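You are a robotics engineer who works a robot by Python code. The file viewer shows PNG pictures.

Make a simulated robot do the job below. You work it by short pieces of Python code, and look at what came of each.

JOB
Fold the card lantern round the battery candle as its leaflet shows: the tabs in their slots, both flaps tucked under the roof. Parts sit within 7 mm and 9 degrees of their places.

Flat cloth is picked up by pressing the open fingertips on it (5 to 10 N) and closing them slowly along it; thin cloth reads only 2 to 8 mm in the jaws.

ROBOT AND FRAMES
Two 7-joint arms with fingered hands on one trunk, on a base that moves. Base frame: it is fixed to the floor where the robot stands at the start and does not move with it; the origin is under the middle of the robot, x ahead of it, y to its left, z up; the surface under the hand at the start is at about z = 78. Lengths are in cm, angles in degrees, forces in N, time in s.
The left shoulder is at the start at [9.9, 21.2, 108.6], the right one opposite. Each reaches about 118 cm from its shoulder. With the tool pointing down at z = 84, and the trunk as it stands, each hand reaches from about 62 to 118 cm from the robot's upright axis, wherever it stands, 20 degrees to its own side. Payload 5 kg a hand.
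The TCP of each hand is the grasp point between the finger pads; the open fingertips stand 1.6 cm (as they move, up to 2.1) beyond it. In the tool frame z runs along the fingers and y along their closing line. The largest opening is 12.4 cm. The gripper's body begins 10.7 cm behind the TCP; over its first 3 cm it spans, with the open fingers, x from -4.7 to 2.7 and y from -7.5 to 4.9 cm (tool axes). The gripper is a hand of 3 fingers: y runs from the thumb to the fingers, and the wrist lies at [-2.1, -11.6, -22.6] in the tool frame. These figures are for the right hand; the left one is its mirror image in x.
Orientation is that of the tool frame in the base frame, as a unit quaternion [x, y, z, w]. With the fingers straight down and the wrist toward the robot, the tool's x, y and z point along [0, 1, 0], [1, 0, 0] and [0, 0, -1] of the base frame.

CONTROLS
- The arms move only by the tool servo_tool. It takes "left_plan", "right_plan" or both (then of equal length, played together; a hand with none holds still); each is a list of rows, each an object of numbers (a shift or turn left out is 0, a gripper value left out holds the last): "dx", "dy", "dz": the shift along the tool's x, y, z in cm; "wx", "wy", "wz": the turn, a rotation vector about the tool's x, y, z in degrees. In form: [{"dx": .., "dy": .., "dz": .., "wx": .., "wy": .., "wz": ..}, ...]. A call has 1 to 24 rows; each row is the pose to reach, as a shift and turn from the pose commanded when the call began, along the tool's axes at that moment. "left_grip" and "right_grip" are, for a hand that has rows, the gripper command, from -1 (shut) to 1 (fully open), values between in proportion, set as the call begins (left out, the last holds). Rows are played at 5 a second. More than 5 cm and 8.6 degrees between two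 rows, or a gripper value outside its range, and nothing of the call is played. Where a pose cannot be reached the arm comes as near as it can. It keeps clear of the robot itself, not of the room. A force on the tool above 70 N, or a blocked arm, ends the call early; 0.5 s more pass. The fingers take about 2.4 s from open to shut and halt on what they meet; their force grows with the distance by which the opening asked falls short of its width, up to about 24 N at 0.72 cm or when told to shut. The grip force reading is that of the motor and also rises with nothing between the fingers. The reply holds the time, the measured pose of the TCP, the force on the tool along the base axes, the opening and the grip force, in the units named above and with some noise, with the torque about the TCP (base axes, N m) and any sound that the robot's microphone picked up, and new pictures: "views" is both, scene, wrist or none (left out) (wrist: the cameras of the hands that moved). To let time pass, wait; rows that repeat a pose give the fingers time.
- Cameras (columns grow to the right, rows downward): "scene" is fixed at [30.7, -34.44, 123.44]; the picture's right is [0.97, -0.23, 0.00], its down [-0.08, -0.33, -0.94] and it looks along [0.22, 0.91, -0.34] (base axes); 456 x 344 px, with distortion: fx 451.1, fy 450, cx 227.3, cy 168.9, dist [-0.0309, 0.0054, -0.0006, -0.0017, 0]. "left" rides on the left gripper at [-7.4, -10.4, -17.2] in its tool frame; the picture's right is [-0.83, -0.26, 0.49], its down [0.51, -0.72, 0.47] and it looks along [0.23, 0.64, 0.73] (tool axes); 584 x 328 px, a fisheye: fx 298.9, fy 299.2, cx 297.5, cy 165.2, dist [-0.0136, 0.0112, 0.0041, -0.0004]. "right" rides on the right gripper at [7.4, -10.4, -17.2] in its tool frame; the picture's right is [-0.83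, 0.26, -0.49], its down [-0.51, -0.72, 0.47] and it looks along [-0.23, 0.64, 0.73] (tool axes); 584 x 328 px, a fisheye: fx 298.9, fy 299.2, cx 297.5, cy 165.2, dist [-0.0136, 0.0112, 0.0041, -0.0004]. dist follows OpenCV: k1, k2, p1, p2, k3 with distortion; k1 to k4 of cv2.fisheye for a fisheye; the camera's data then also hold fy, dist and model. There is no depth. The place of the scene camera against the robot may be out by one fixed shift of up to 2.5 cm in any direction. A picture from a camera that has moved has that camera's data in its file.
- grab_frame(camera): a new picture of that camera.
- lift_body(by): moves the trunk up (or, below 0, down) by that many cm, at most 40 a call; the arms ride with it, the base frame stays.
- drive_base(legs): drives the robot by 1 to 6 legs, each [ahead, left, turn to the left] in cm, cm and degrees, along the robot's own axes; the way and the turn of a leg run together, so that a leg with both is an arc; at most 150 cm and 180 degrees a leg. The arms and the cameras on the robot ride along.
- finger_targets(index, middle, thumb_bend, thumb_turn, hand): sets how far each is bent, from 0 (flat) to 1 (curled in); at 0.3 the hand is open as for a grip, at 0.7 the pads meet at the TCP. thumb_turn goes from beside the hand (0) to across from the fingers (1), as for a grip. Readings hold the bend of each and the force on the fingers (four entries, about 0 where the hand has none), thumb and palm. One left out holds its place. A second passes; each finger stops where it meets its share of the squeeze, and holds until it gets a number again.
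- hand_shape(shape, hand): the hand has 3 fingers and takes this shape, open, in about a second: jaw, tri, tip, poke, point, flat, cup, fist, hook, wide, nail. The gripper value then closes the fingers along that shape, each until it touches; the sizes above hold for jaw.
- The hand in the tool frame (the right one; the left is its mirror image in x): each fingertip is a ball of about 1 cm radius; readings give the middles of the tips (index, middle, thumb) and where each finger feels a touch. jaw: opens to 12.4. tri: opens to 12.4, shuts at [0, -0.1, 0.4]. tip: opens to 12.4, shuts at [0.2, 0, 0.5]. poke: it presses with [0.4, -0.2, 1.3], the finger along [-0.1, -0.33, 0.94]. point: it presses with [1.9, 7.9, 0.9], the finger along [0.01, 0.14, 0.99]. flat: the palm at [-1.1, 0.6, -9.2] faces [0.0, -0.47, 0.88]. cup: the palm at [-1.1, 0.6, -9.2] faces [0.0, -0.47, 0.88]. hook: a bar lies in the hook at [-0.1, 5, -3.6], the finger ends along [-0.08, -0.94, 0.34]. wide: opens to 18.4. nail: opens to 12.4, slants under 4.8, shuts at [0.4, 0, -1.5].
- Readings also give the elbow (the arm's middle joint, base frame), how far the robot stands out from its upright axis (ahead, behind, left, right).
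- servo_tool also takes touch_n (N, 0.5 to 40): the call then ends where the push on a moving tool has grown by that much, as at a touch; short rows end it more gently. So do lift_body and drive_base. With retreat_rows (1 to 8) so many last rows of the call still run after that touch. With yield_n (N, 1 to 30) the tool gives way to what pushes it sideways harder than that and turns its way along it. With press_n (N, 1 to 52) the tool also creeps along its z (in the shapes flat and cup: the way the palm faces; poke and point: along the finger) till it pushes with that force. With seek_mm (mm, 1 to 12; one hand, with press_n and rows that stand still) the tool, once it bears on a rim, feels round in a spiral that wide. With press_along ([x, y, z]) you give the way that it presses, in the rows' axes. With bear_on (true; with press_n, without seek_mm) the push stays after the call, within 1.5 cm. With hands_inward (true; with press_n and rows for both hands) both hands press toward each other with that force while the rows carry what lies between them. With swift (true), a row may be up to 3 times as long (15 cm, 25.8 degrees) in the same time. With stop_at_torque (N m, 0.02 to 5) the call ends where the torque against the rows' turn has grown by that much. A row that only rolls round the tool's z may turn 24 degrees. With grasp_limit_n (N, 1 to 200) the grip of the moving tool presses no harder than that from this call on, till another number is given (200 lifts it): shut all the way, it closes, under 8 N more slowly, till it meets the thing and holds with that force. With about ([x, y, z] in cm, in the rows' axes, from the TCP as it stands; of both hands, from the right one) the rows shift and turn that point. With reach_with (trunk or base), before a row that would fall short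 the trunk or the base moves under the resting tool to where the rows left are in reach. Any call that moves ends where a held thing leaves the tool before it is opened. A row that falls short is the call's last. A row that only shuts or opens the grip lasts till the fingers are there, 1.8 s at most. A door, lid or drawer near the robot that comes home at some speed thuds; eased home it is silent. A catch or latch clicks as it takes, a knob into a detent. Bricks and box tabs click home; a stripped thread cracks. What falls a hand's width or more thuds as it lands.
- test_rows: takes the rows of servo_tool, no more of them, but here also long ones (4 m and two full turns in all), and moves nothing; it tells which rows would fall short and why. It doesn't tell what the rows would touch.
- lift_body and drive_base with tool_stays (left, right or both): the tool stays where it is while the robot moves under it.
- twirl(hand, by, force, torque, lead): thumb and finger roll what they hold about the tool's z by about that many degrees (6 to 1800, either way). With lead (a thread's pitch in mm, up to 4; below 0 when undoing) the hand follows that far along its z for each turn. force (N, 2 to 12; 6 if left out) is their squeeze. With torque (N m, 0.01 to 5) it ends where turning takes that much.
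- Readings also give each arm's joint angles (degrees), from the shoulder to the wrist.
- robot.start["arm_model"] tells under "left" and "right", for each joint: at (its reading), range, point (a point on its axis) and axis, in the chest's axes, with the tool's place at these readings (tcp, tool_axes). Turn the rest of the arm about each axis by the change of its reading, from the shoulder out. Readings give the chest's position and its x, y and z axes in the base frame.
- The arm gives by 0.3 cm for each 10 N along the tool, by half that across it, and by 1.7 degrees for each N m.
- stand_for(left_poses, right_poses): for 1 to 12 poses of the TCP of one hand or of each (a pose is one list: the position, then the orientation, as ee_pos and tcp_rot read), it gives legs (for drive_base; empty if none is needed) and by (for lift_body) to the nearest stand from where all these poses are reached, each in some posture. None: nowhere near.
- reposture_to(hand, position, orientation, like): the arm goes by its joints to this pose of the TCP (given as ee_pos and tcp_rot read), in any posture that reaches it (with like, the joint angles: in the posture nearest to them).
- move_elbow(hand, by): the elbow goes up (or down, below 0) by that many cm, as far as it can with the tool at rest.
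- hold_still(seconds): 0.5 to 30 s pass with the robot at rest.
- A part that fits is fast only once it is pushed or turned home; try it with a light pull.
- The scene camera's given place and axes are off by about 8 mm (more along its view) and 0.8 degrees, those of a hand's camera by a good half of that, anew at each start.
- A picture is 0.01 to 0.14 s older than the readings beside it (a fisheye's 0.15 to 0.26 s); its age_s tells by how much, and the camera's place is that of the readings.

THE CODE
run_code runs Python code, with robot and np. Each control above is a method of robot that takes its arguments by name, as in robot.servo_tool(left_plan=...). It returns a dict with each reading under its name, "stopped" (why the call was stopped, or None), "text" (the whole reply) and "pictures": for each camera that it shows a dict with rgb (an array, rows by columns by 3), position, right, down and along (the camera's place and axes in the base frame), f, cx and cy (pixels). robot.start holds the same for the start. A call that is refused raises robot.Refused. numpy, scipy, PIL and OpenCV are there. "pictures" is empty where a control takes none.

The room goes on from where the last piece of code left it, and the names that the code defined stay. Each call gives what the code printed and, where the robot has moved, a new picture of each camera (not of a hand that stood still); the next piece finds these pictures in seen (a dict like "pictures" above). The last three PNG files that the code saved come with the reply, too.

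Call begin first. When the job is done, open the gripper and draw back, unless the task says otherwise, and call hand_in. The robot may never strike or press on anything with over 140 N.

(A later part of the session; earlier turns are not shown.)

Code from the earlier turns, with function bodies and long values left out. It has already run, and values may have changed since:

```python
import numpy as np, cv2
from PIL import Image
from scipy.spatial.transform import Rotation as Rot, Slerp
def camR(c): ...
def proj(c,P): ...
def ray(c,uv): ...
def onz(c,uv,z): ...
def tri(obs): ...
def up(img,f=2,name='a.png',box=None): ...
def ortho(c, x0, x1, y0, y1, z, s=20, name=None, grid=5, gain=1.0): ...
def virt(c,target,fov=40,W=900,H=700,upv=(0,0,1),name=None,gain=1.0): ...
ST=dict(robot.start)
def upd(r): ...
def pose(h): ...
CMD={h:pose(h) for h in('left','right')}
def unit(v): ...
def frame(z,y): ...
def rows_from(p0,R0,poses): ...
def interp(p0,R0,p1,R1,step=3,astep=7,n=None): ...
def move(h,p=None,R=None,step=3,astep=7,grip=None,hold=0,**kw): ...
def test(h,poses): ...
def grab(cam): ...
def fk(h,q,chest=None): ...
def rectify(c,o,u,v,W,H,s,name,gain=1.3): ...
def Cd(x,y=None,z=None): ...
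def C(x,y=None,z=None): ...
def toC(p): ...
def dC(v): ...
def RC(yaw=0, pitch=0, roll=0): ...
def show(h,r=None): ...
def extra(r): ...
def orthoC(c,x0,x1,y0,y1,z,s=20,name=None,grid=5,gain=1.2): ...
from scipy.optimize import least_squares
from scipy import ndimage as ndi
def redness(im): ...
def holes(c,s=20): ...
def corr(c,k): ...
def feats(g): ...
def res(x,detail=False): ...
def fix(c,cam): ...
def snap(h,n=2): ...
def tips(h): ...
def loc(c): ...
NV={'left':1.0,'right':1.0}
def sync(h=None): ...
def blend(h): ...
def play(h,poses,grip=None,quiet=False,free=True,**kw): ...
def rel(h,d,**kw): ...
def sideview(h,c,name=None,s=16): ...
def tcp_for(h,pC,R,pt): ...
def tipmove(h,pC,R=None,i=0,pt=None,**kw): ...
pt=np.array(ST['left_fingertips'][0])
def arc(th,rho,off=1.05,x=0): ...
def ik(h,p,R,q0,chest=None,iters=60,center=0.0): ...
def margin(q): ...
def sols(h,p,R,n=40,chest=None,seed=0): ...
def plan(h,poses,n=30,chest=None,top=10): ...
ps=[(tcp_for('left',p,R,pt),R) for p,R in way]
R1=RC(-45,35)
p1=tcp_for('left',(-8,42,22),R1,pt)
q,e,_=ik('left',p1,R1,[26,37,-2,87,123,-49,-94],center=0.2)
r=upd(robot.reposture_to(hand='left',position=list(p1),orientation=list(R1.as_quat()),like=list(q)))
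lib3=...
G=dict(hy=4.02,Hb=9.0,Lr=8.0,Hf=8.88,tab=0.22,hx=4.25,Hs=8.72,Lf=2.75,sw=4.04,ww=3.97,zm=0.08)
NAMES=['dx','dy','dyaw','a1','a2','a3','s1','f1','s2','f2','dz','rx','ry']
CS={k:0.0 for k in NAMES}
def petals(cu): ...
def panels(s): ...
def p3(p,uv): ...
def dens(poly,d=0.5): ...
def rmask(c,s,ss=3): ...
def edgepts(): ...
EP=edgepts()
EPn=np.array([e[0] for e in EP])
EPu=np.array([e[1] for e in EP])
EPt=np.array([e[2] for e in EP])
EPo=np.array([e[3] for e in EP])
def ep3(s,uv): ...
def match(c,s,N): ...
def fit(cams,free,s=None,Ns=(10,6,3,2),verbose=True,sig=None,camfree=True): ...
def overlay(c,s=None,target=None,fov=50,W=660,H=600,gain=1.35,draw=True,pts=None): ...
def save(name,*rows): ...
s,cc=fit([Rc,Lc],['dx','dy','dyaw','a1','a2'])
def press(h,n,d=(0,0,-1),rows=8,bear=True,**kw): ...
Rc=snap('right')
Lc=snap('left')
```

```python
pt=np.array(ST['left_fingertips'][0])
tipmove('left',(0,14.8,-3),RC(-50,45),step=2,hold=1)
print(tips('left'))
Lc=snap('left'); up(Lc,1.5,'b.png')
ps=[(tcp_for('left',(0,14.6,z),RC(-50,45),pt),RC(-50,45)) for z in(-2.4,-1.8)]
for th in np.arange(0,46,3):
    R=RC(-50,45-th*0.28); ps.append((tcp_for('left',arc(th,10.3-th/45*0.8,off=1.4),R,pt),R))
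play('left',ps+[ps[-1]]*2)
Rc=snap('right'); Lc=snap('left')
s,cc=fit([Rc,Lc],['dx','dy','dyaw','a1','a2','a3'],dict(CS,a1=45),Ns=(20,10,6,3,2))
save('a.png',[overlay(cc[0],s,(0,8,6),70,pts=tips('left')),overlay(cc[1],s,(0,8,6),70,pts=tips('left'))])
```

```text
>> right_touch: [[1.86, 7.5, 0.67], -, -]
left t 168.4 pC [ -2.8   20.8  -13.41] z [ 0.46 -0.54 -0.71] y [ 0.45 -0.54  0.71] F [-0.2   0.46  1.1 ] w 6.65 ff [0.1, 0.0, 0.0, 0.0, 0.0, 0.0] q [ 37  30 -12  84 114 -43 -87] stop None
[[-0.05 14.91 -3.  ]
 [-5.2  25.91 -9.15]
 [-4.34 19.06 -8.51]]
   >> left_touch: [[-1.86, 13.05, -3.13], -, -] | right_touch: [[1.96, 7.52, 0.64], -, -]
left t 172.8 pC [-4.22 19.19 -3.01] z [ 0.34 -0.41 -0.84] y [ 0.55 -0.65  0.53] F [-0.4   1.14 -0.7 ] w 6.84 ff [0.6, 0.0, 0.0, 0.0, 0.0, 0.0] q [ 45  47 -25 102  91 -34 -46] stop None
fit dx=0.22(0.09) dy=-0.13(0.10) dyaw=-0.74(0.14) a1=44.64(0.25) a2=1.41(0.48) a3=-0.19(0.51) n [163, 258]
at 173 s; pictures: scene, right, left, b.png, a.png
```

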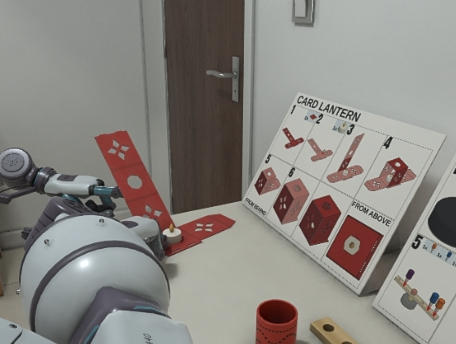

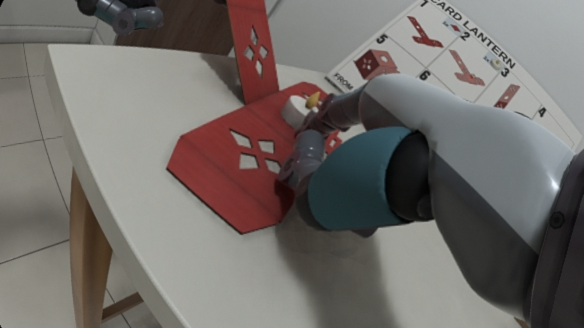

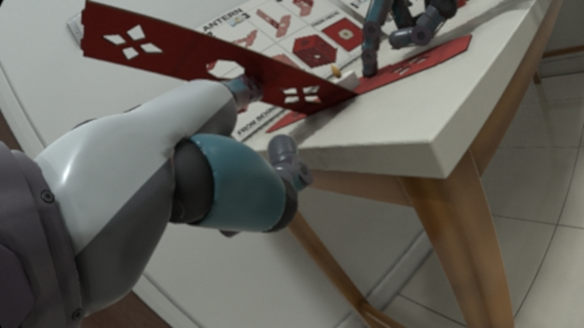

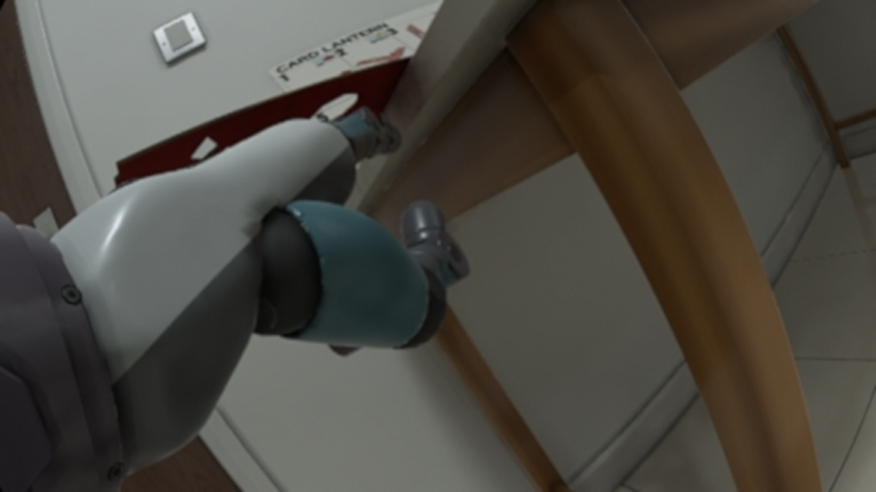

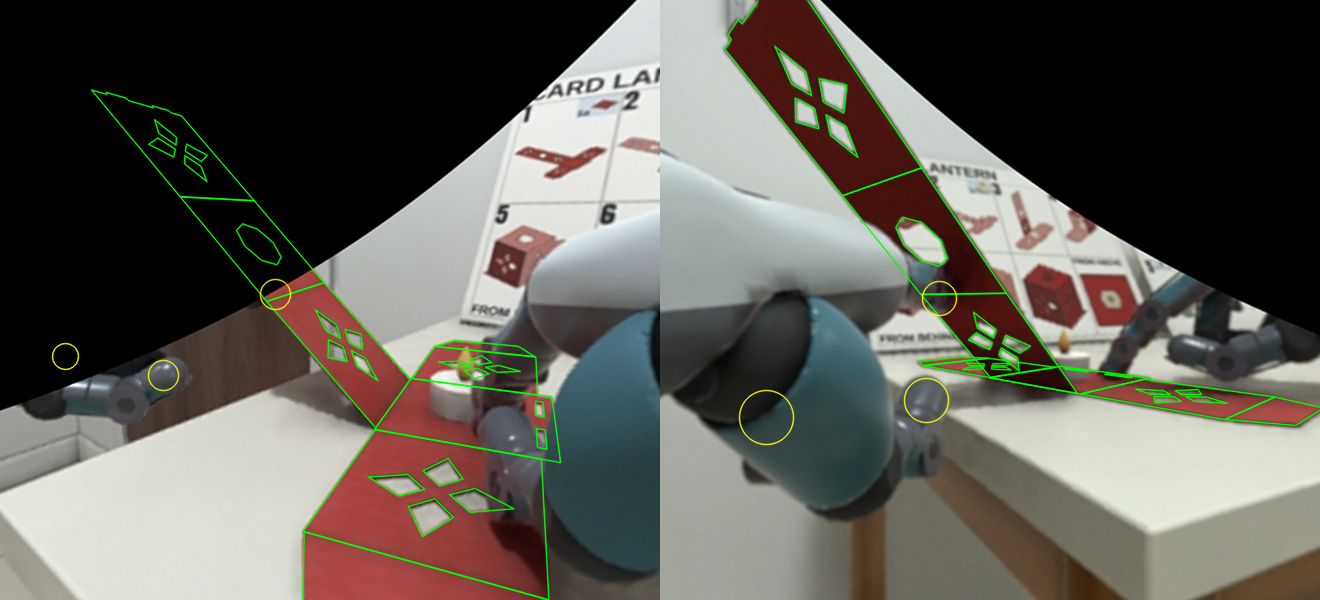

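```python
CS.update(s)
def B(x,y=None,z=None):
    v=np.array(x if y is None else [x,y,z],float)
    return Rot.from_euler('z',CS['dyaw'],degrees=True).apply(v)+np.array([CS['dx'],CS['dy'],0])
def arcposes(ths):
    ps=[]
    for th in ths:
        R=RC(-50,np.interp(th,[0,45,90,130],[45,32.4,24,14])); ps.append((tcp_for('left',B(arc(th,np.interp(th,[0,45,70,130],[10.3,9.5,8.3,8.3]),off=1.4)),R,pt),R))
    return ps
play('left',arcposes(list(np.arange(48,91,3))+[90,90]))
Rc=snap('right'); Lc=snap('left')
s,cc=fit([Rc,Lc],['dx','dy','dyaw','a1','a2','a3'],dict(CS,a1=90),Ns=(20,10,6,3,2))
i1=[overlay(cc[0],s,(0,4,6),70,pts=tips('left')),overlay(cc[1],s,(0,4,6),70,pts=tips('left'))]
play('left',arcposes(list(np.arange(87,44,-3))+[45,45]))
Rc=snap('right'); Lc=snap('left')
s,cc=fit([Rc,Lc],['dx','dy','dyaw','a1','a2','a3'],dict(s,a1=70),Ns=(30,20,10,6,3,2))
save('a.png',i1,[overlay(cc[0],s,(0,4,6),70,pts=tips('left')),overlay(cc[1],s,(0,4,6),70,pts=tips('left'))])
```

```text
>> left_touch: [[-2.56, 12.81, -2.77], -, -] | right_touch: [[1.9, 7.53, 0.72], -, -]
left t 176.7 pC [-4.69 13.84  1.05] z [ 0.26 -0.31 -0.91] y [ 0.59 -0.7   0.4 ] F [0.53 0.74 0.8 ] w 6.53 ff [0.4, 0.0, 0.1, 0.0, 0.1, 0.1] q [ 53  46 -31 109  70 -42 -21] stop None
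fit dx=0.24(0.09) dy=-0.28(0.10) dyaw=-3.64(0.15) a1=88.36(0.22) a2=0.76(0.54) a3=-0.32(1.47) n [165, 207]
   >> right_touch: [[1.93, 7.43, 0.72], -, -]
left t 180.4 pC [-3.69 18.93 -3.11] z [ 0.35 -0.41 -0.84] y [ 0.54 -0.65  0.54] F [-0.68 -1.22 -0.2 ] w 6.69 ff [0.0, 0.1, 0.0, 0.1, 0.0, 0.0] q [ 46  47 -26 102  91 -33 -47] stop None
fit dx=0.22(0.10) dy=-0.14(0.11) dyaw=-3.52(0.17) a1=50.21(0.27) a2=56.74(1.47) a3=-0.32(40.00) n [160, 165]
at 180 s; pictures: scene, right, left, a.png
```

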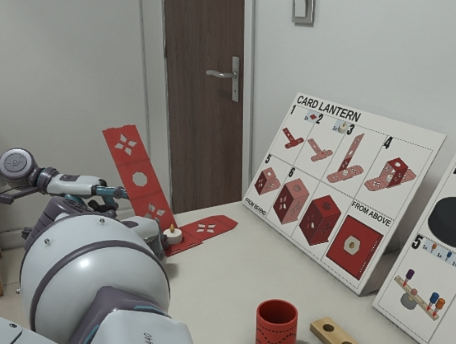

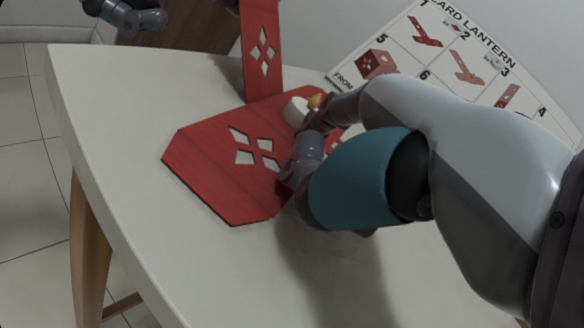

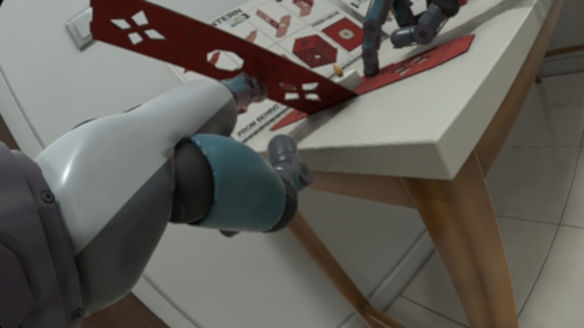

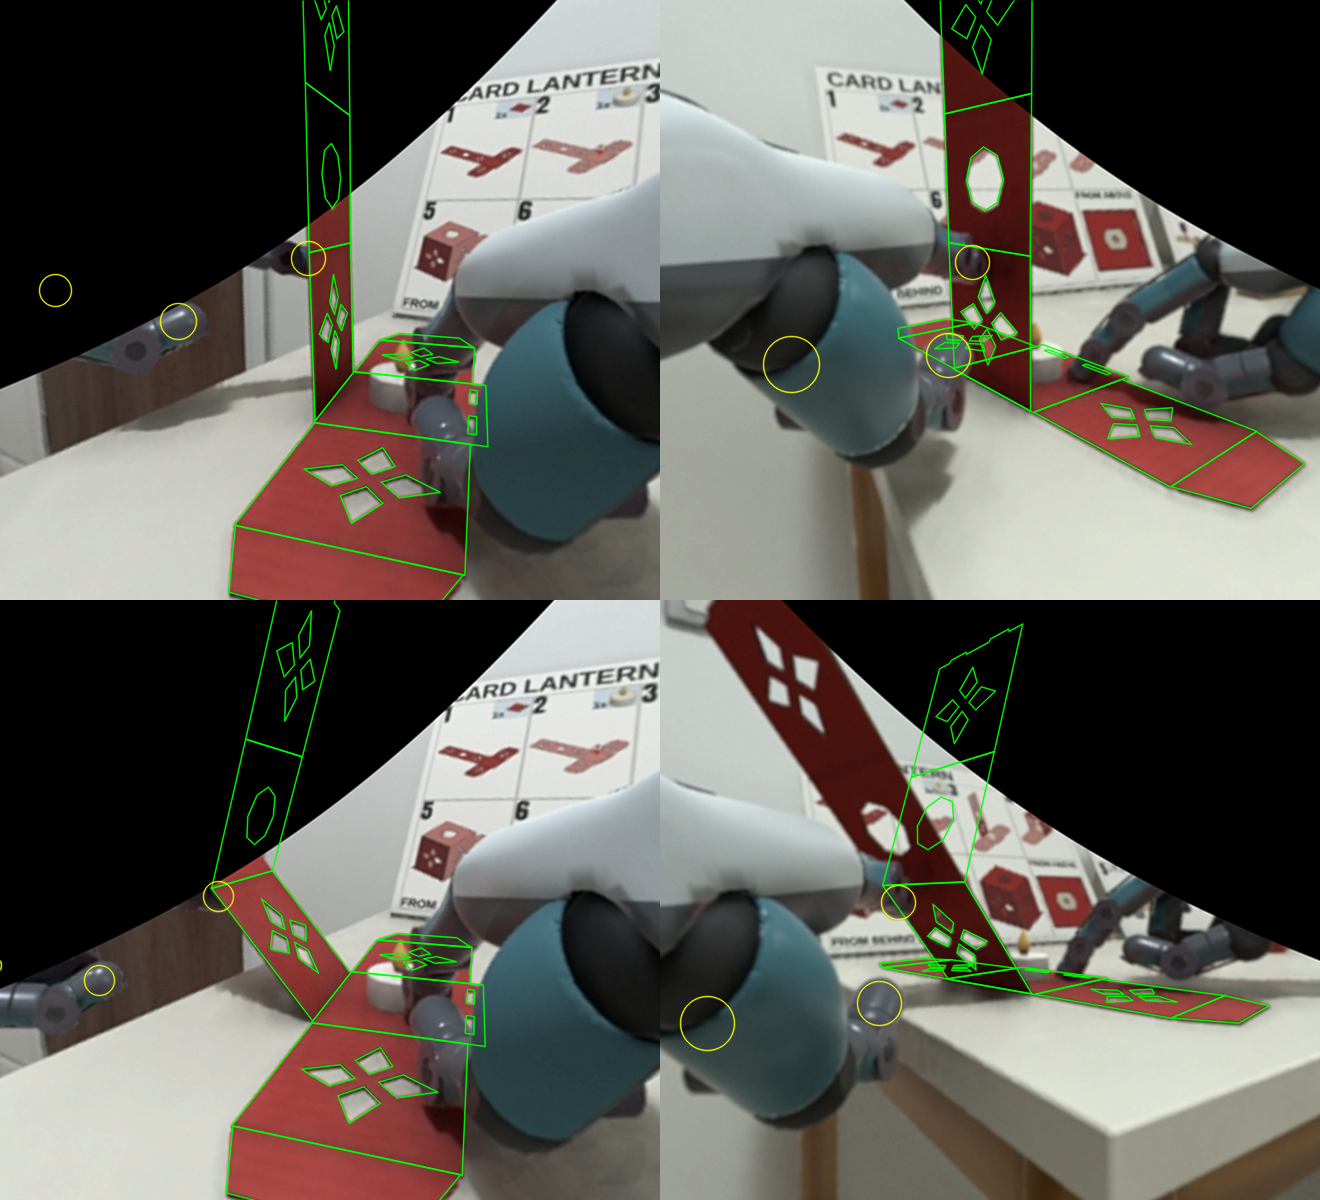

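```python
CS.update(s); CS.update(a2=0,a3=0)
print(tips('right'))
press('right',7,rows=5); print(tips('right'))
def arcposes(ths,x=-2.3):
    ps=[]
    for th in ths:
        R=RC(-55,np.interp(th,[0,45,90,130],[45,32.4,24,10])); ps.append((tcp_for('left',B(arc(th,np.interp(th,[0,45,70,130],[10.3,9.0,8.0,8.0]),off=1.3,x=x)),R,pt),R))
    return ps
play('left',arcposes([43,43]+list(np.arange(46,121,3.7))+[120]))
Rc=snap('right'); Lc=snap('left')
s,cc=fit([Rc,Lc],['dx','dy','dyaw','a1'],dict(CS,a1=120),Ns=(20,10,6,3,2))
i1=[overlay(cc[0],s,(0,2,6),70,pts=tips('left')),overlay(cc[1],s,(0,2,6),70,pts=tips('left'))]
play('left',arcposes(list(np.arange(117,62,-3))+[63,63]))
Rc=snap('right'); Lc=snap('left')
s,cc=fit([Rc,Lc],['dx','dy','dyaw','a1'],dict(s,a1=85),Ns=(30,20,10,6,3,2))
save('a.png',i1,[overlay(cc[0],s,(0,2,6),70,pts=tips('left')),overlay(cc[1],s,(0,2,6),70,pts=tips('left'))])
```

```text
[[ -2.99  -1.68   0.85]
 [-12.24  -7.6    4.69]
 [ -7.83  -2.54   2.46]]
   >> right_touch: [[1.93, 7.66, 0.74], -, -]
right t 181.7 pC [-9.75 -5.21 -1.58] z [ 0.32  0.08 -0.94] y [0.91 0.25 0.33] F [-1.39 -1.06  6.4 ] w 0.0 ff [6.2, 0.1, 0.0, 0.1, 0.0, 0.0] q [ 85  47 -86 123   4 -64  77] stop None
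[[ -3.11  -1.49   1.01]
 [-12.38  -7.45   4.74]
 [ -7.96  -2.37   2.57]]
   >> left_touch: [[-2.02, 13.18, -3.13], -, -] | right_touch: [[1.9, 7.49, 0.6], -, -]
left t 187.0 pC [-6.86 10.92  2.09] z [ 0.13 -0.19 -0.97] y [ 0.56 -0.8   0.23] F [-0.47  0.6  -1.1 ] w 6.88 ff [0.9, 0.0, 0.0, 0.1, 0.1, 0.0] q [ 61  45 -38 111  67 -55 -14] stop None
fit dx=0.18(0.09) dy=-0.18(0.10) dyaw=-3.60(0.16) a1=117.62(0.15) n [176, 131]
   >> right_touch: [[1.85, 7.5, 0.67], -, -]
left t 191.5 pC [-5.38 17.11 -1.46] z [ 0.28 -0.4  -0.87] y [ 0.5  -0.72  0.49] F [-0.45  0.02 -0.4 ] w 6.6 ff [0.1, 0.0, 0.1, 0.1, 0.1, 0.0] q [ 49  49 -30 104  91 -37 -44] stop None
fit dx=0.20(0.09) dy=-0.29(0.10) dyaw=-3.62(0.16) a1=76.70(0.16) n [164, 223]
at 191 s; pictures: scene, right, left, a.png
```

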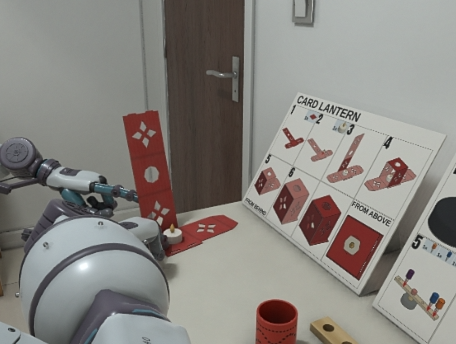

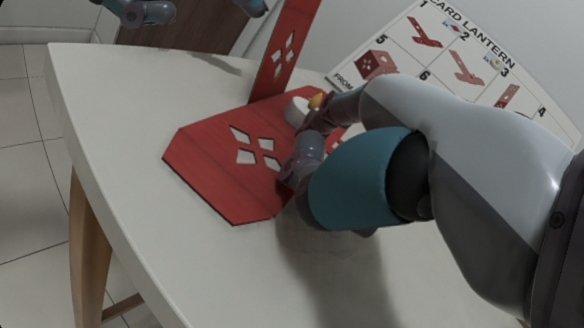

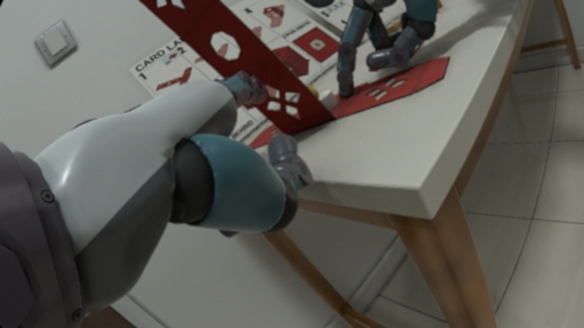

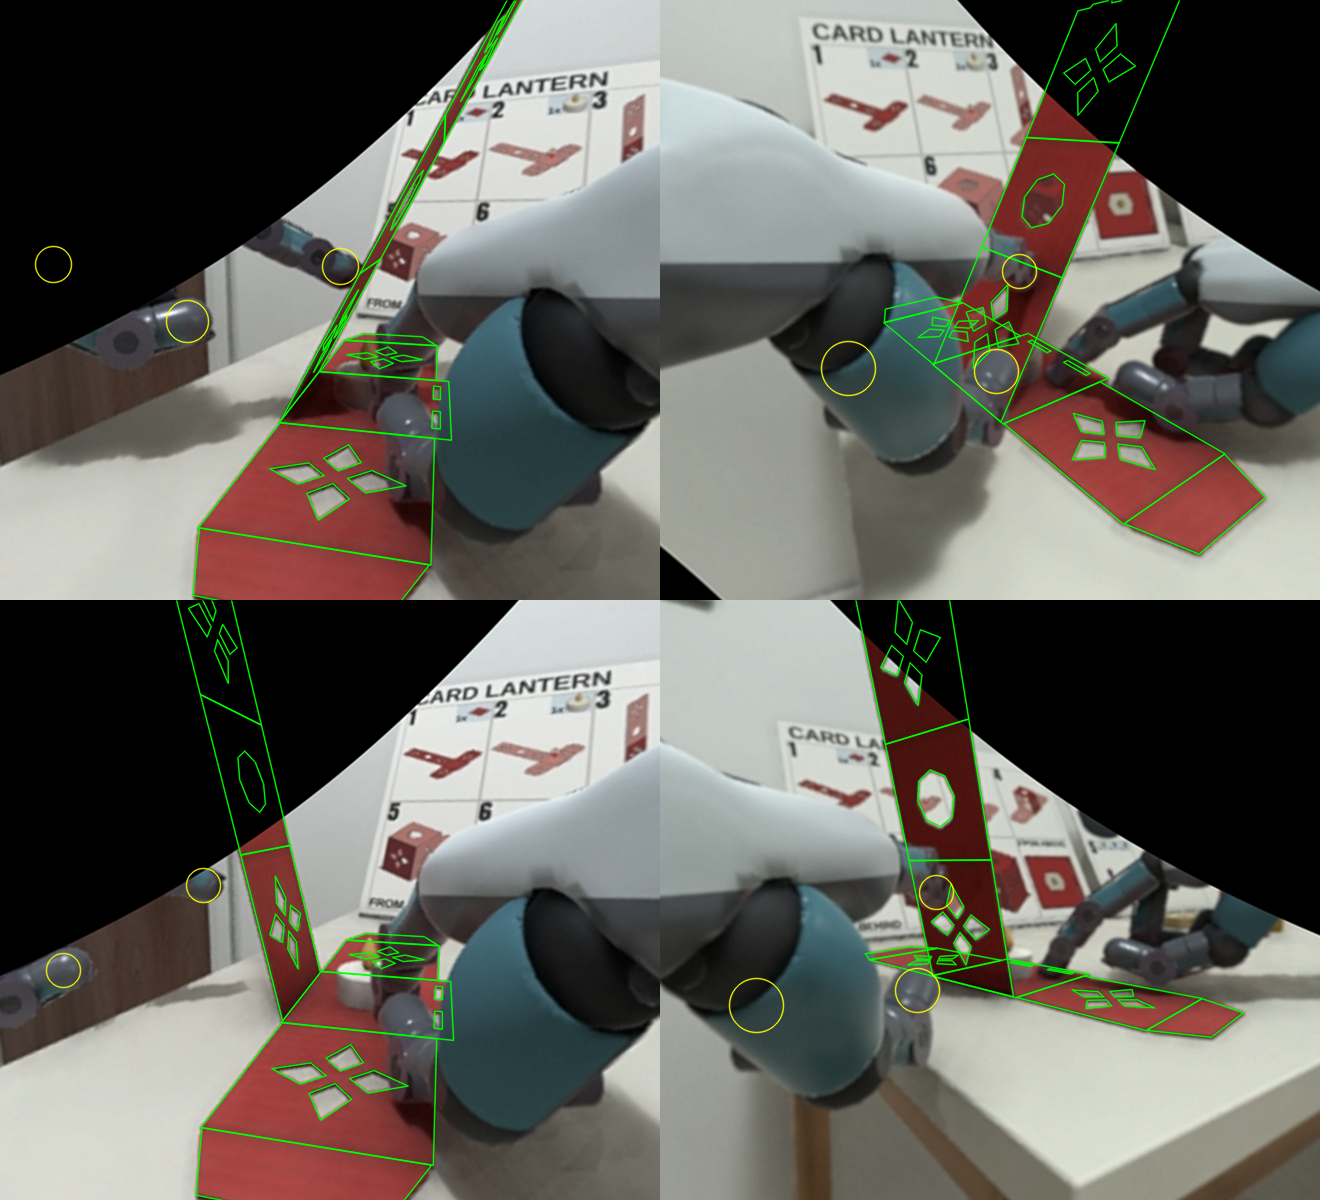

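```python
CS.update(s)
play('left',arcposes(list(np.arange(66,132.1,3.3))+[132.5]*2))
upd(robot.hold_still(seconds=2))
Rc=snap('right'); Lc=snap('left')
s,cc=fit([Rc,Lc],['dx','dy','dyaw','a1'],dict(CS,a1=130),Ns=(10,6,3,2))
i1=[overlay(cc[0],s,(0,2,6),70,pts=tips('left'),draw=False),overlay(cc[1],s,(0,2,6),70,pts=tips('left'))]
play('left',arcposes(list(np.arange(129,68,-3))+[69,69]))
Rc=snap('right'); Lc=snap('left')
s,cc=fit([Rc,Lc],['dx','dy','dyaw','a1'],dict(s,a1=88),Ns=(20,10,6,3,2))
save('a.png',i1,[overlay(cc[0],s,(0,2,6),70,pts=tips('left')),overlay(cc[1],s,(0,2,6),70,pts=tips('left'))])
```

```text
>> left_touch: [[-2.16, 12.29, -2.24], -, -] | right_touch: [[1.86, 7.48, 0.61], -, -]
left t 197.2 pC [-7.08  9.39  1.83] z [ 0.09 -0.14 -0.99] y [ 0.56 -0.81  0.17] F [ 0.75  0.73 -1.3 ] w 6.67 ff [0.4, 0.0, 0.0, 0.0, 0.1, 0.1] q [ 64  43 -41 111  64 -59 -11] stop None
fit dx=0.16(0.09) dy=-0.17(0.10) dyaw=-3.33(0.16) a1=130.03(0.14) n [196, 122]
   >> right_touch: [[1.72, 7.46, 0.67], -, -]
left t 204.2 pC [-5.42 16.34 -1.02] z [ 0.27 -0.38 -0.88] y [ 0.51 -0.72  0.47] F [0.73 0.28 0.3 ] w 6.65 ff [0.0, 0.0, 0.0, 0.0, 0.0, 0.0] q [ 51  49 -32 105  88 -38 -40] stop None
fit dx=0.26(0.09) dy=-0.28(0.11) dyaw=-3.56(0.16) a1=100.36(0.16) n [175, 211]
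at 204 s; pictures: scene, left, a.png
```

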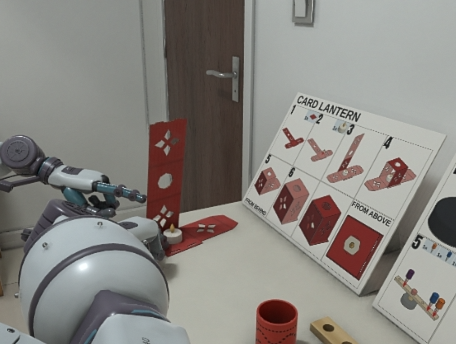

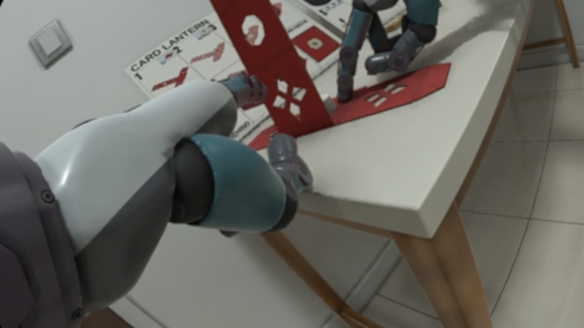

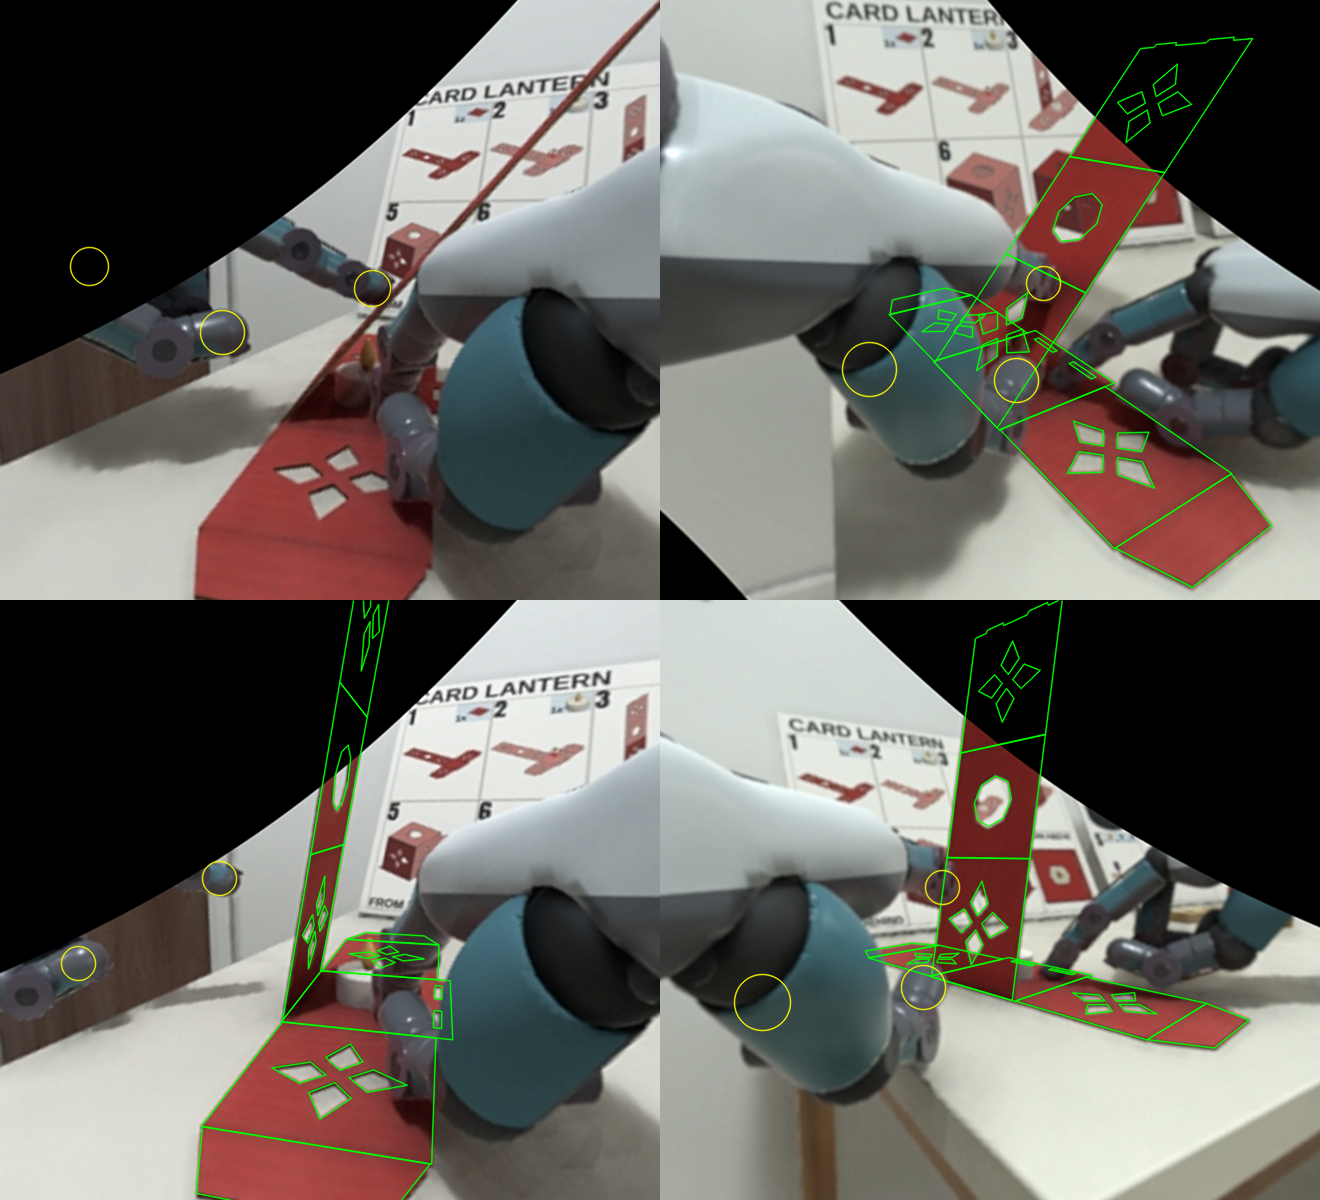

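```python
CS.update(s)
for t in (3,8):
    upd(robot.hold_still(seconds=t)); Lc=snap('left',1)
    s,cc=fit([Lc],['dx','dy','dyaw','a1'],CS,Ns=(6,3,2)); print(ST['time_s'])
show('right'); print(tips('right'))
```

```text
fit dx=0.14(0.15) dy=-0.28(0.15) dyaw=-4.09(0.30) a1=100.19(0.24) n [212]
207.2
fit dx=0.12(0.15) dy=-0.29(0.15) dyaw=-4.07(0.29) a1=100.17(0.25) n [211]
215.2
right t 215.2 pC [-9.64 -5.27 -1.74] z [ 0.32  0.09 -0.94] y [0.91 0.24 0.33] F [-1.4  -0.25  6.  ] w 0.02 ff [7.4, 0.1, 0.0, 0.0, 0.1, 0.1] q [ 85  47 -85 123   4 -64  77] stop None
[[ -3.1   -1.49   0.8 ]
 [-12.27  -7.53   4.57]
 [ -7.85  -2.45   2.42]]
at 215 s; pictures: scene
```

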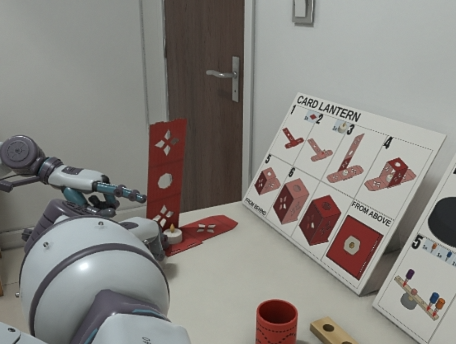

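```python
CS.update(dx=0.24,dy=-0.27,dyaw=-3.6,a1=100.3)
tipmove('left',(-6,20,12),RC(-45,10),hold=1)
upd(robot.hand_shape(shape='jaw',hand='left'))
move('left',grip=0.75,hold=8,grasp_limit_n=200); print(ST['left_fingertips'])
def roofpose(a1,a2,u=5.0,depth=0.1,back=0.0,xo=0.0):
    P=panels(dict(CS,a1=a1,a2=a2))['roof']; n=np.cross(P['v'],P['u'])
    R=frame(Cd(n),Cd(P['v'])); return C(p3(P,[u,xo])-n*(depth+back)),R
ps=[roofpose(100.3,0,back=8),roofpose(100.3,0),roofpose(65,0),roofpose(90,0),roofpose(85,40),roofpose(80,80),roofpose(75,120),roofpose(90,90)]
for p,R in ps: print(toC(p),dC(R.as_matrix()[:,2]))
rs_=plan('left',ps,n=40,top=8)
test('left',ps);
```

```text
>> right_touch: [[1.86, 7.46, 0.75], -, -]
left t 216.9 pC [-12.65  29.33   7.02] z [ 0.12 -0.13 -0.98] y [ 0.7  -0.69  0.18] F [ 0.65 -0.48  0.2 ] w 6.65 ff [0.1, 0.0, 0.0, 0.0, 0.0, 0.0] q [ 50  69 -27 118  79 -48 -12] stop None
   >> right_touch: [[1.9, 7.52, 0.68], -, -]
left t 220.0 pC [-12.66  29.34   7.02] z [ 0.12 -0.13 -0.98] y [ 0.7  -0.69  0.18] F [ 0.03 -0.36  0.  ] w 10.97 ff [0.1, 0.0, 0.0, 0.0, 0.0, 0.0] q [ 50  69 -27 118  79 -48 -12] stop None
[[-0.91, 6.32, 0.52], [1.68, 6.31, 0.52], [0.01, -6.46, 0.42]]
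[ 0.84  9.2  15.3 ] [-0.06 -0.98 -0.18]
[ 0.34  1.34 13.87] [-0.06 -0.98 -0.18]
[ 0.87  9.74 12.73] [-0.06 -0.9   0.42]
[ 0.5   3.84 14.08] [-0.06 -1.    0.  ]
[ 0.37  1.74 13.2 ] [-0.05 -0.82 -0.57]
[ 0.3   0.65 10.75] [-0.02 -0.34 -0.94]
[0.33 1.22 7.58] [ 0.02  0.26 -0.97]
[ 0.18 -1.25  9.18] [-0. -0. -1.]
23 [ 58  41 -29  98 103 -35  30] [ 99  30 -75 105  39 -83  67] [-49.  51.  10.] [-29.  42.  27.]
21 [ 56  38 -25  98 100 -38  31] [ 95  30 -71 105  37 -85  64] [-49.  49.   8.] [-29.  41.  24.]
21 [ 56  38 -25  98  99 -38  32] [ 95  29 -70 105  37 -85  64] [-49.  49.   8.] [-29.  41.  24.]
15 [ 51  23  -7  98  85 -55  32] [ 82  24 -54 105  27 -93  53] [-50.  39.   1.] [-32.  37.  16.]
15 [ 51  22  -7  98  85 -55  32] [ 82  23 -54 105  27 -93  52] [-50.  39.   1.] [-32.  37.  15.]
14 [ 50  19  -3  98  82 -60  32] [ 80  21 -50 105  25 -94  49] [-50.  36.   0.] [-33.  36.  14.]
13 [ 50  14   1  98  78 -65  31] [ 76  19 -46 105  21 -96  45] [-50.  32.  -1.] [-34.  34.  11.]
12 [ 51   7   8  98  73 -72  29] [ 72  14 -39 105  16 -98  39] [-49.  27.  -2.] [-36.  30.   9.]
every row is in reach
left fingertips at the last pose, as now bent (base frame): [[47.1, 49.0, 86.7], [46.0, 51.2, 86.7], [35.1, 44.2, 86.8]]
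at 220 s; pictures: scene, left
```

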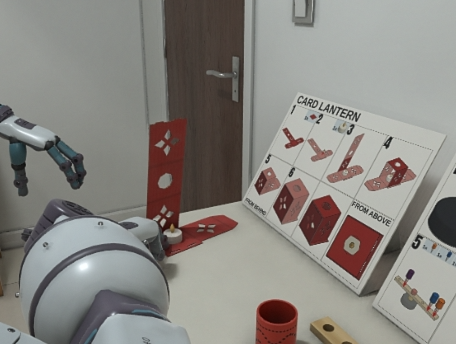

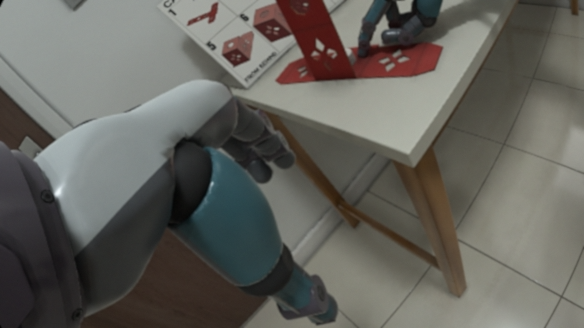

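```python
p,R=roofpose(100.3,0,back=9); move('left',p,R,hold=2)
Lc=snap('left'); Rc=snap('right'); Sc=snap('scene')
s,cc=fit([Lc,Rc,Sc],['dx','dy','dyaw','a1','a2','a3'],CS,Ns=(6,3,2))
CS.update(s)
p,R=roofpose(CS['a1'],CS['a2'],back=0); move('left',p,R,step=1.5,hold=2)
Lc=snap('left'); Sc=snap('scene')
s,cc=fit([Lc],['dx','dy','dyaw','a1','a2','a3'],CS,Ns=(6,3,2),camfree=False)
def inpanel(s,n,pts):
    P=panels(s)[n]; d=np.atleast_2d(pts)-P['o']; nn=np.cross(P['v'],P['u']); return np.c_[d@P['u'],d@P['v'],d@nn]
print(inpanel(s,'roof',tips('left')))
save('a.png',[overlay(cc[0],s,(0,2,14),60,pts=tips('left')),overlay(Sc,CS,(0,2,12),22,pts=tips('left'))])
```

```text
>> right_touch: [[1.88, 7.58, 0.66], -, -]
left t 223.3 pC [ 0.91 10.24 15.46] z [-0.07 -0.98 -0.18] y [ 1.   -0.07 -0.  ] F [-0.32 -0.16 -0.2 ] w 10.97 ff [0.1, 0.0, 0.0, 0.0, 0.0, 0.0] q [ 57  40 -26  98 103 -38  30] stop None
fit dx=0.11(0.06) dy=-0.36(0.07) dyaw=-3.56(0.14) a1=100.43(0.21) a2=-0.70(0.49) a3=1.14(0.77) n [125, 176, 252]
   >> right_touch: [[1.89, 7.47, 0.67], -, -]
left t 225.6 pC [ 0.18  1.22 13.84] z [-0.06 -0.98 -0.17] y [ 1.   -0.06  0.  ] F [0.66 0.78 0.4 ] w 10.97 ff [0.0, 0.1, 0.0, 0.1, 0.0, 0.0] q [ 58  35 -34 100  92 -30  38] stop None
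fit dx=0.17(0.03) dy=-0.47(0.02) dyaw=-3.27(0.27) a1=100.39(0.73) a2=-0.76(1.78) a3=0.83(1.51) n [124]
[[ 5.87  6.23  0.41]
 [ 3.28  6.22  0.41]
 [ 4.94 -6.55  0.27]]
at 226 s; pictures: scene, right, left, a.png
```

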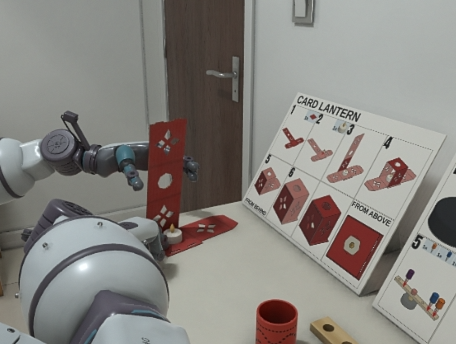

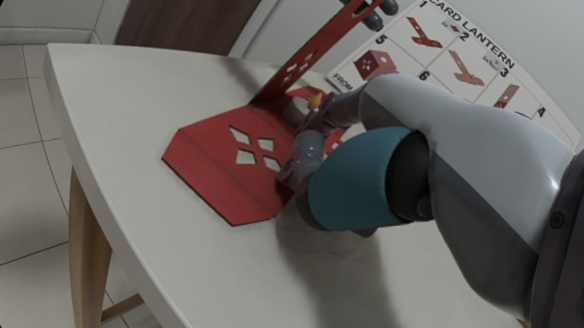

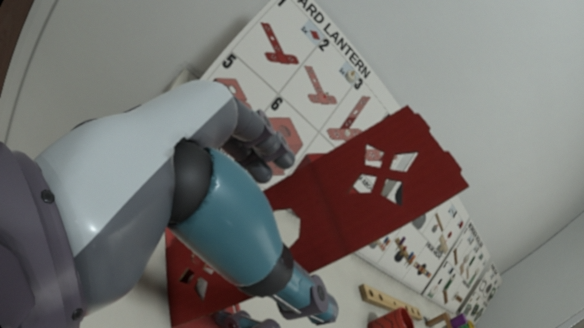

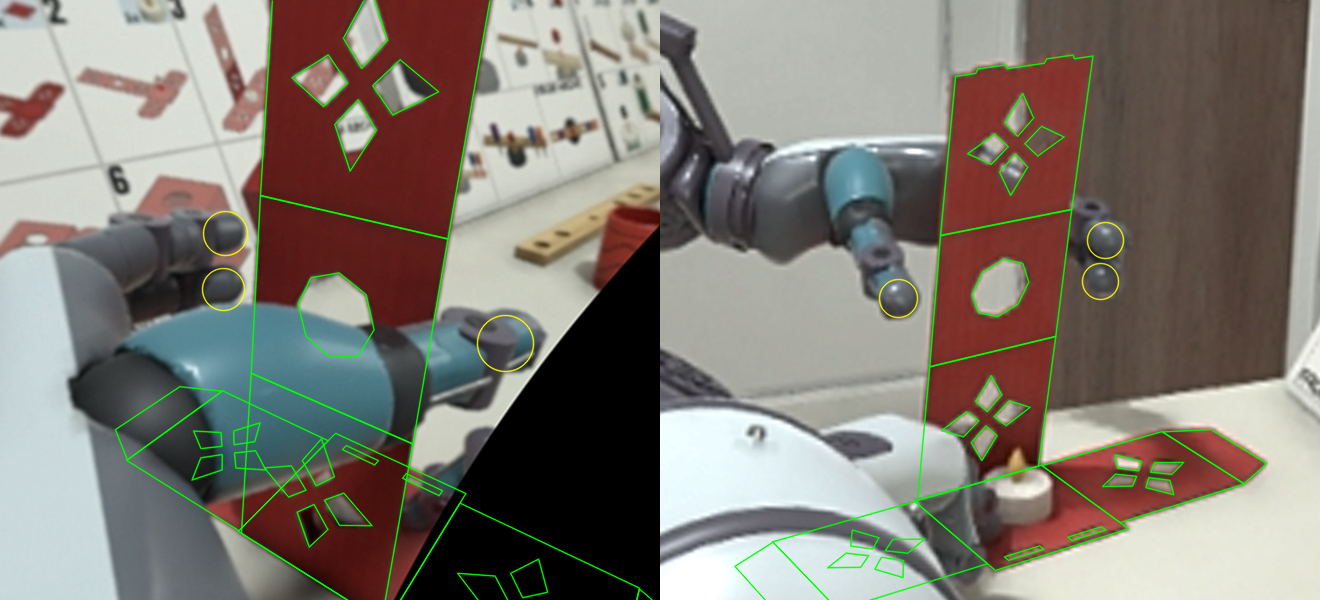

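```python
move('left',grip=-1,hold=8,grasp_limit_n=7)
Lc=snap('left'); Rc=snap('right'); Sc=snap('scene')
s,cc=fit([Lc,Rc,Sc],['dx','dy','dyaw','a1','a2','a3'],CS,Ns=(6,3,2))
print(inpanel(s,'roof',tips('left')))
save('a.png',[overlay(cc[0],s,(0,2,14),60,pts=tips('left')),overlay(Sc,s,(0,2,12),22,pts=tips('left'))])
```

```text
>> left_touch: [[-0.96, 3.9, -0.4], [1.69, 3.94, -0.44], [-0.11, -4.2, -0.42]] | right_touch: [[1.86, 7.47, 0.69], -, -]
left t 229.1 pC [ 0.16  1.25 13.8 ] z [-0.06 -0.98 -0.17] y [ 1.   -0.06 -0.  ] F [0.75 0.73 0.1 ] w 6.92 ff [4.2, 2.1, 0.0, 0.1, 6.1, 0.1] q [ 58  35 -33 100  92 -31  38] stop None
fit dx=0.10(0.06) dy=-0.28(0.07) dyaw=-3.15(0.13) a1=98.70(0.23) a2=-0.63(0.57) a3=1.41(0.73) n [124, 167, 250]
[[ 5.86  4.28  1.02]
 [ 3.48  4.08  0.89]
 [ 4.96 -4.93  0.75]]
at 229 s; pictures: scene, left, a.png
```

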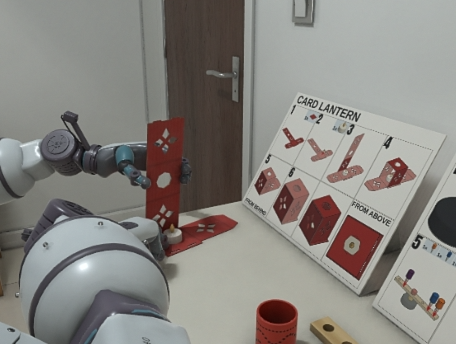

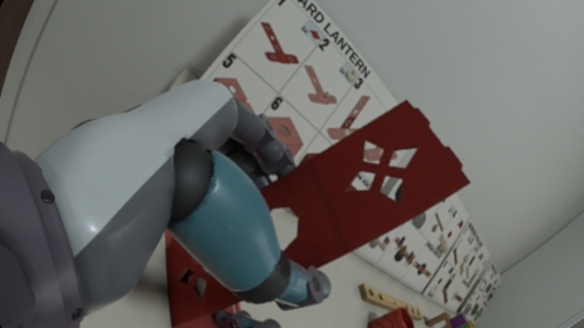

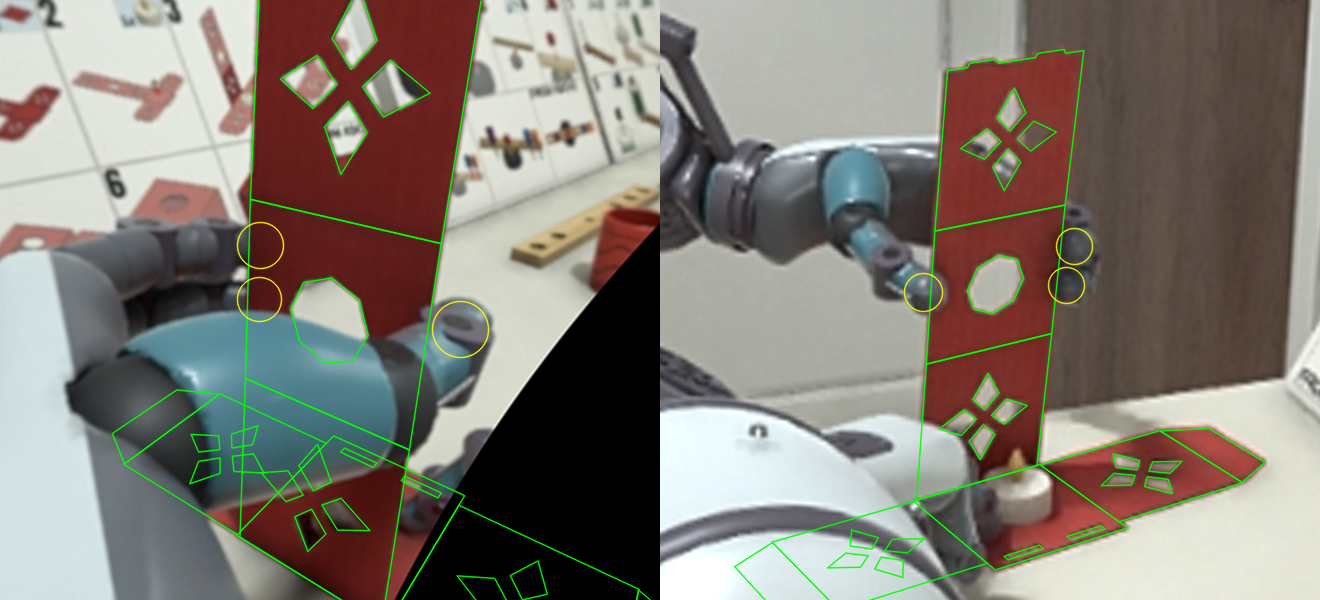

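```python
CS.update(s); CS.update(a2=0,a3=0,dy=-0.3)
def pframe(s,n):
    P=panels(s)[n]; M=np.stack([Cd(P['u']),Cd(P['v']),Cd(np.cross(P['u'],P['v']))],1); return C(P['o']),Rot.from_matrix(M)
def attach(h,n,s=None):
    o,R=pframe(s or CS,n); p,Rt=CMD[h]; return (n,R.inv().apply(p-o),R.inv()*Rt)
def carried(A,**kw):
    o,R=pframe(dict(CS,**kw),A[0]); return o+R.apply(A[1]),R*A[2]
A=attach('left','roof'); print(A[1])
play('left',[carried(A,a1=a) for a in list(np.linspace(96,60,13))+[60,60]],free=False)
Lc=snap('left',1); Rc=snap('right',1); Sc=snap('scene',1)
s,cc=fit([Lc,Rc,Sc],['dx','dy','dyaw','a1','a2','a3'],dict(CS,a1=60),Ns=(8,4,2))
upd(robot.hold_still(seconds=2))
play('left',[carried(A,a1=a) for a in list(np.linspace(63,90,10))+[90]],free=False)
move('left',grip=0.75,hold=4)
Lc=snap('left',1); Rc=snap('right',1); Sc=snap('scene',1)
s,cc=fit([Lc,Rc,Sc],['dx','dy','dyaw','a1','a2','a3'],dict(CS,a1=90),Ns=(16,8,4,2))
print(inpanel(s,'roof',tips('left')))
save('a.png',[overlay(cc[0],s,(0,2,14),60,pts=tips('left')),overlay(Sc,s,(0,2,12),22,pts=tips('left'))])
```

```text
[ 5.    0.02 -0.33]
   >> left_touch: [[-0.91, 3.93, -0.58], [1.63, 3.87, -0.51], [-0.11, -4.25, -0.46]] | right_touch: [[1.89, 7.45, 0.67], -, -]
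left t 232.2 pC [ 0.79 10.44 12.31] z [-0.05 -0.87  0.49] y [ 1.   -0.06  0.  ] F [-0.95  0.76  0.1 ] w 6.83 ff [3.9, 1.5, 0.0, 0.0, 6.1, 0.0] q [ 45  15  -7  84 132 -48   6] stop None
fit dx=0.18(0.06) dy=-0.32(0.07) dyaw=-2.95(0.12) a1=58.58(0.27) a2=1.42(0.62) a3=-0.46(0.67) n [141, 163, 252]
   >> left_touch: [[-0.84, 3.92, -0.59], [1.67, 3.92, -0.57], [-0.07, -4.22, -0.48]] | right_touch: [[1.97, 7.49, 0.69], -, -]
left t 236.7 pC [ 0.29  3.37 14.  ] z [-0.07 -1.   -0.02] y [ 1.   -0.07 -0.  ] F [-0.46 -0.2  -0.1 ] w 6.78 ff [3.8, 1.1, 0.1, 0.1, 5.9, 0.0] q [ 54  32 -27  97 106 -32  26] stop None
   >> right_touch: [[1.91, 7.5, 0.7], -, -]
left t 239.0 pC [ 0.31  3.38 13.99] z [-0.06 -1.   -0.02] y [ 1.   -0.06  0.  ] F [ 0.3   0.75 -0.4 ] w 10.84 ff [0.1, 0.1, 0.0, 0.0, 0.1, 0.0] q [ 54  32 -27  97 106 -32  26] stop None
fit dx=0.17(0.06) dy=-0.24(0.07) dyaw=-3.04(0.13) a1=80.83(0.25) a2=0.56(0.61) a3=0.54(0.68) n [123, 162, 257]
[[ 5.48  6.38  3.3 ]
 [ 3.07  6.32  2.85]
 [ 4.64 -6.56  2.8 ]]
at 239 s; pictures: scene, left, a.png
```

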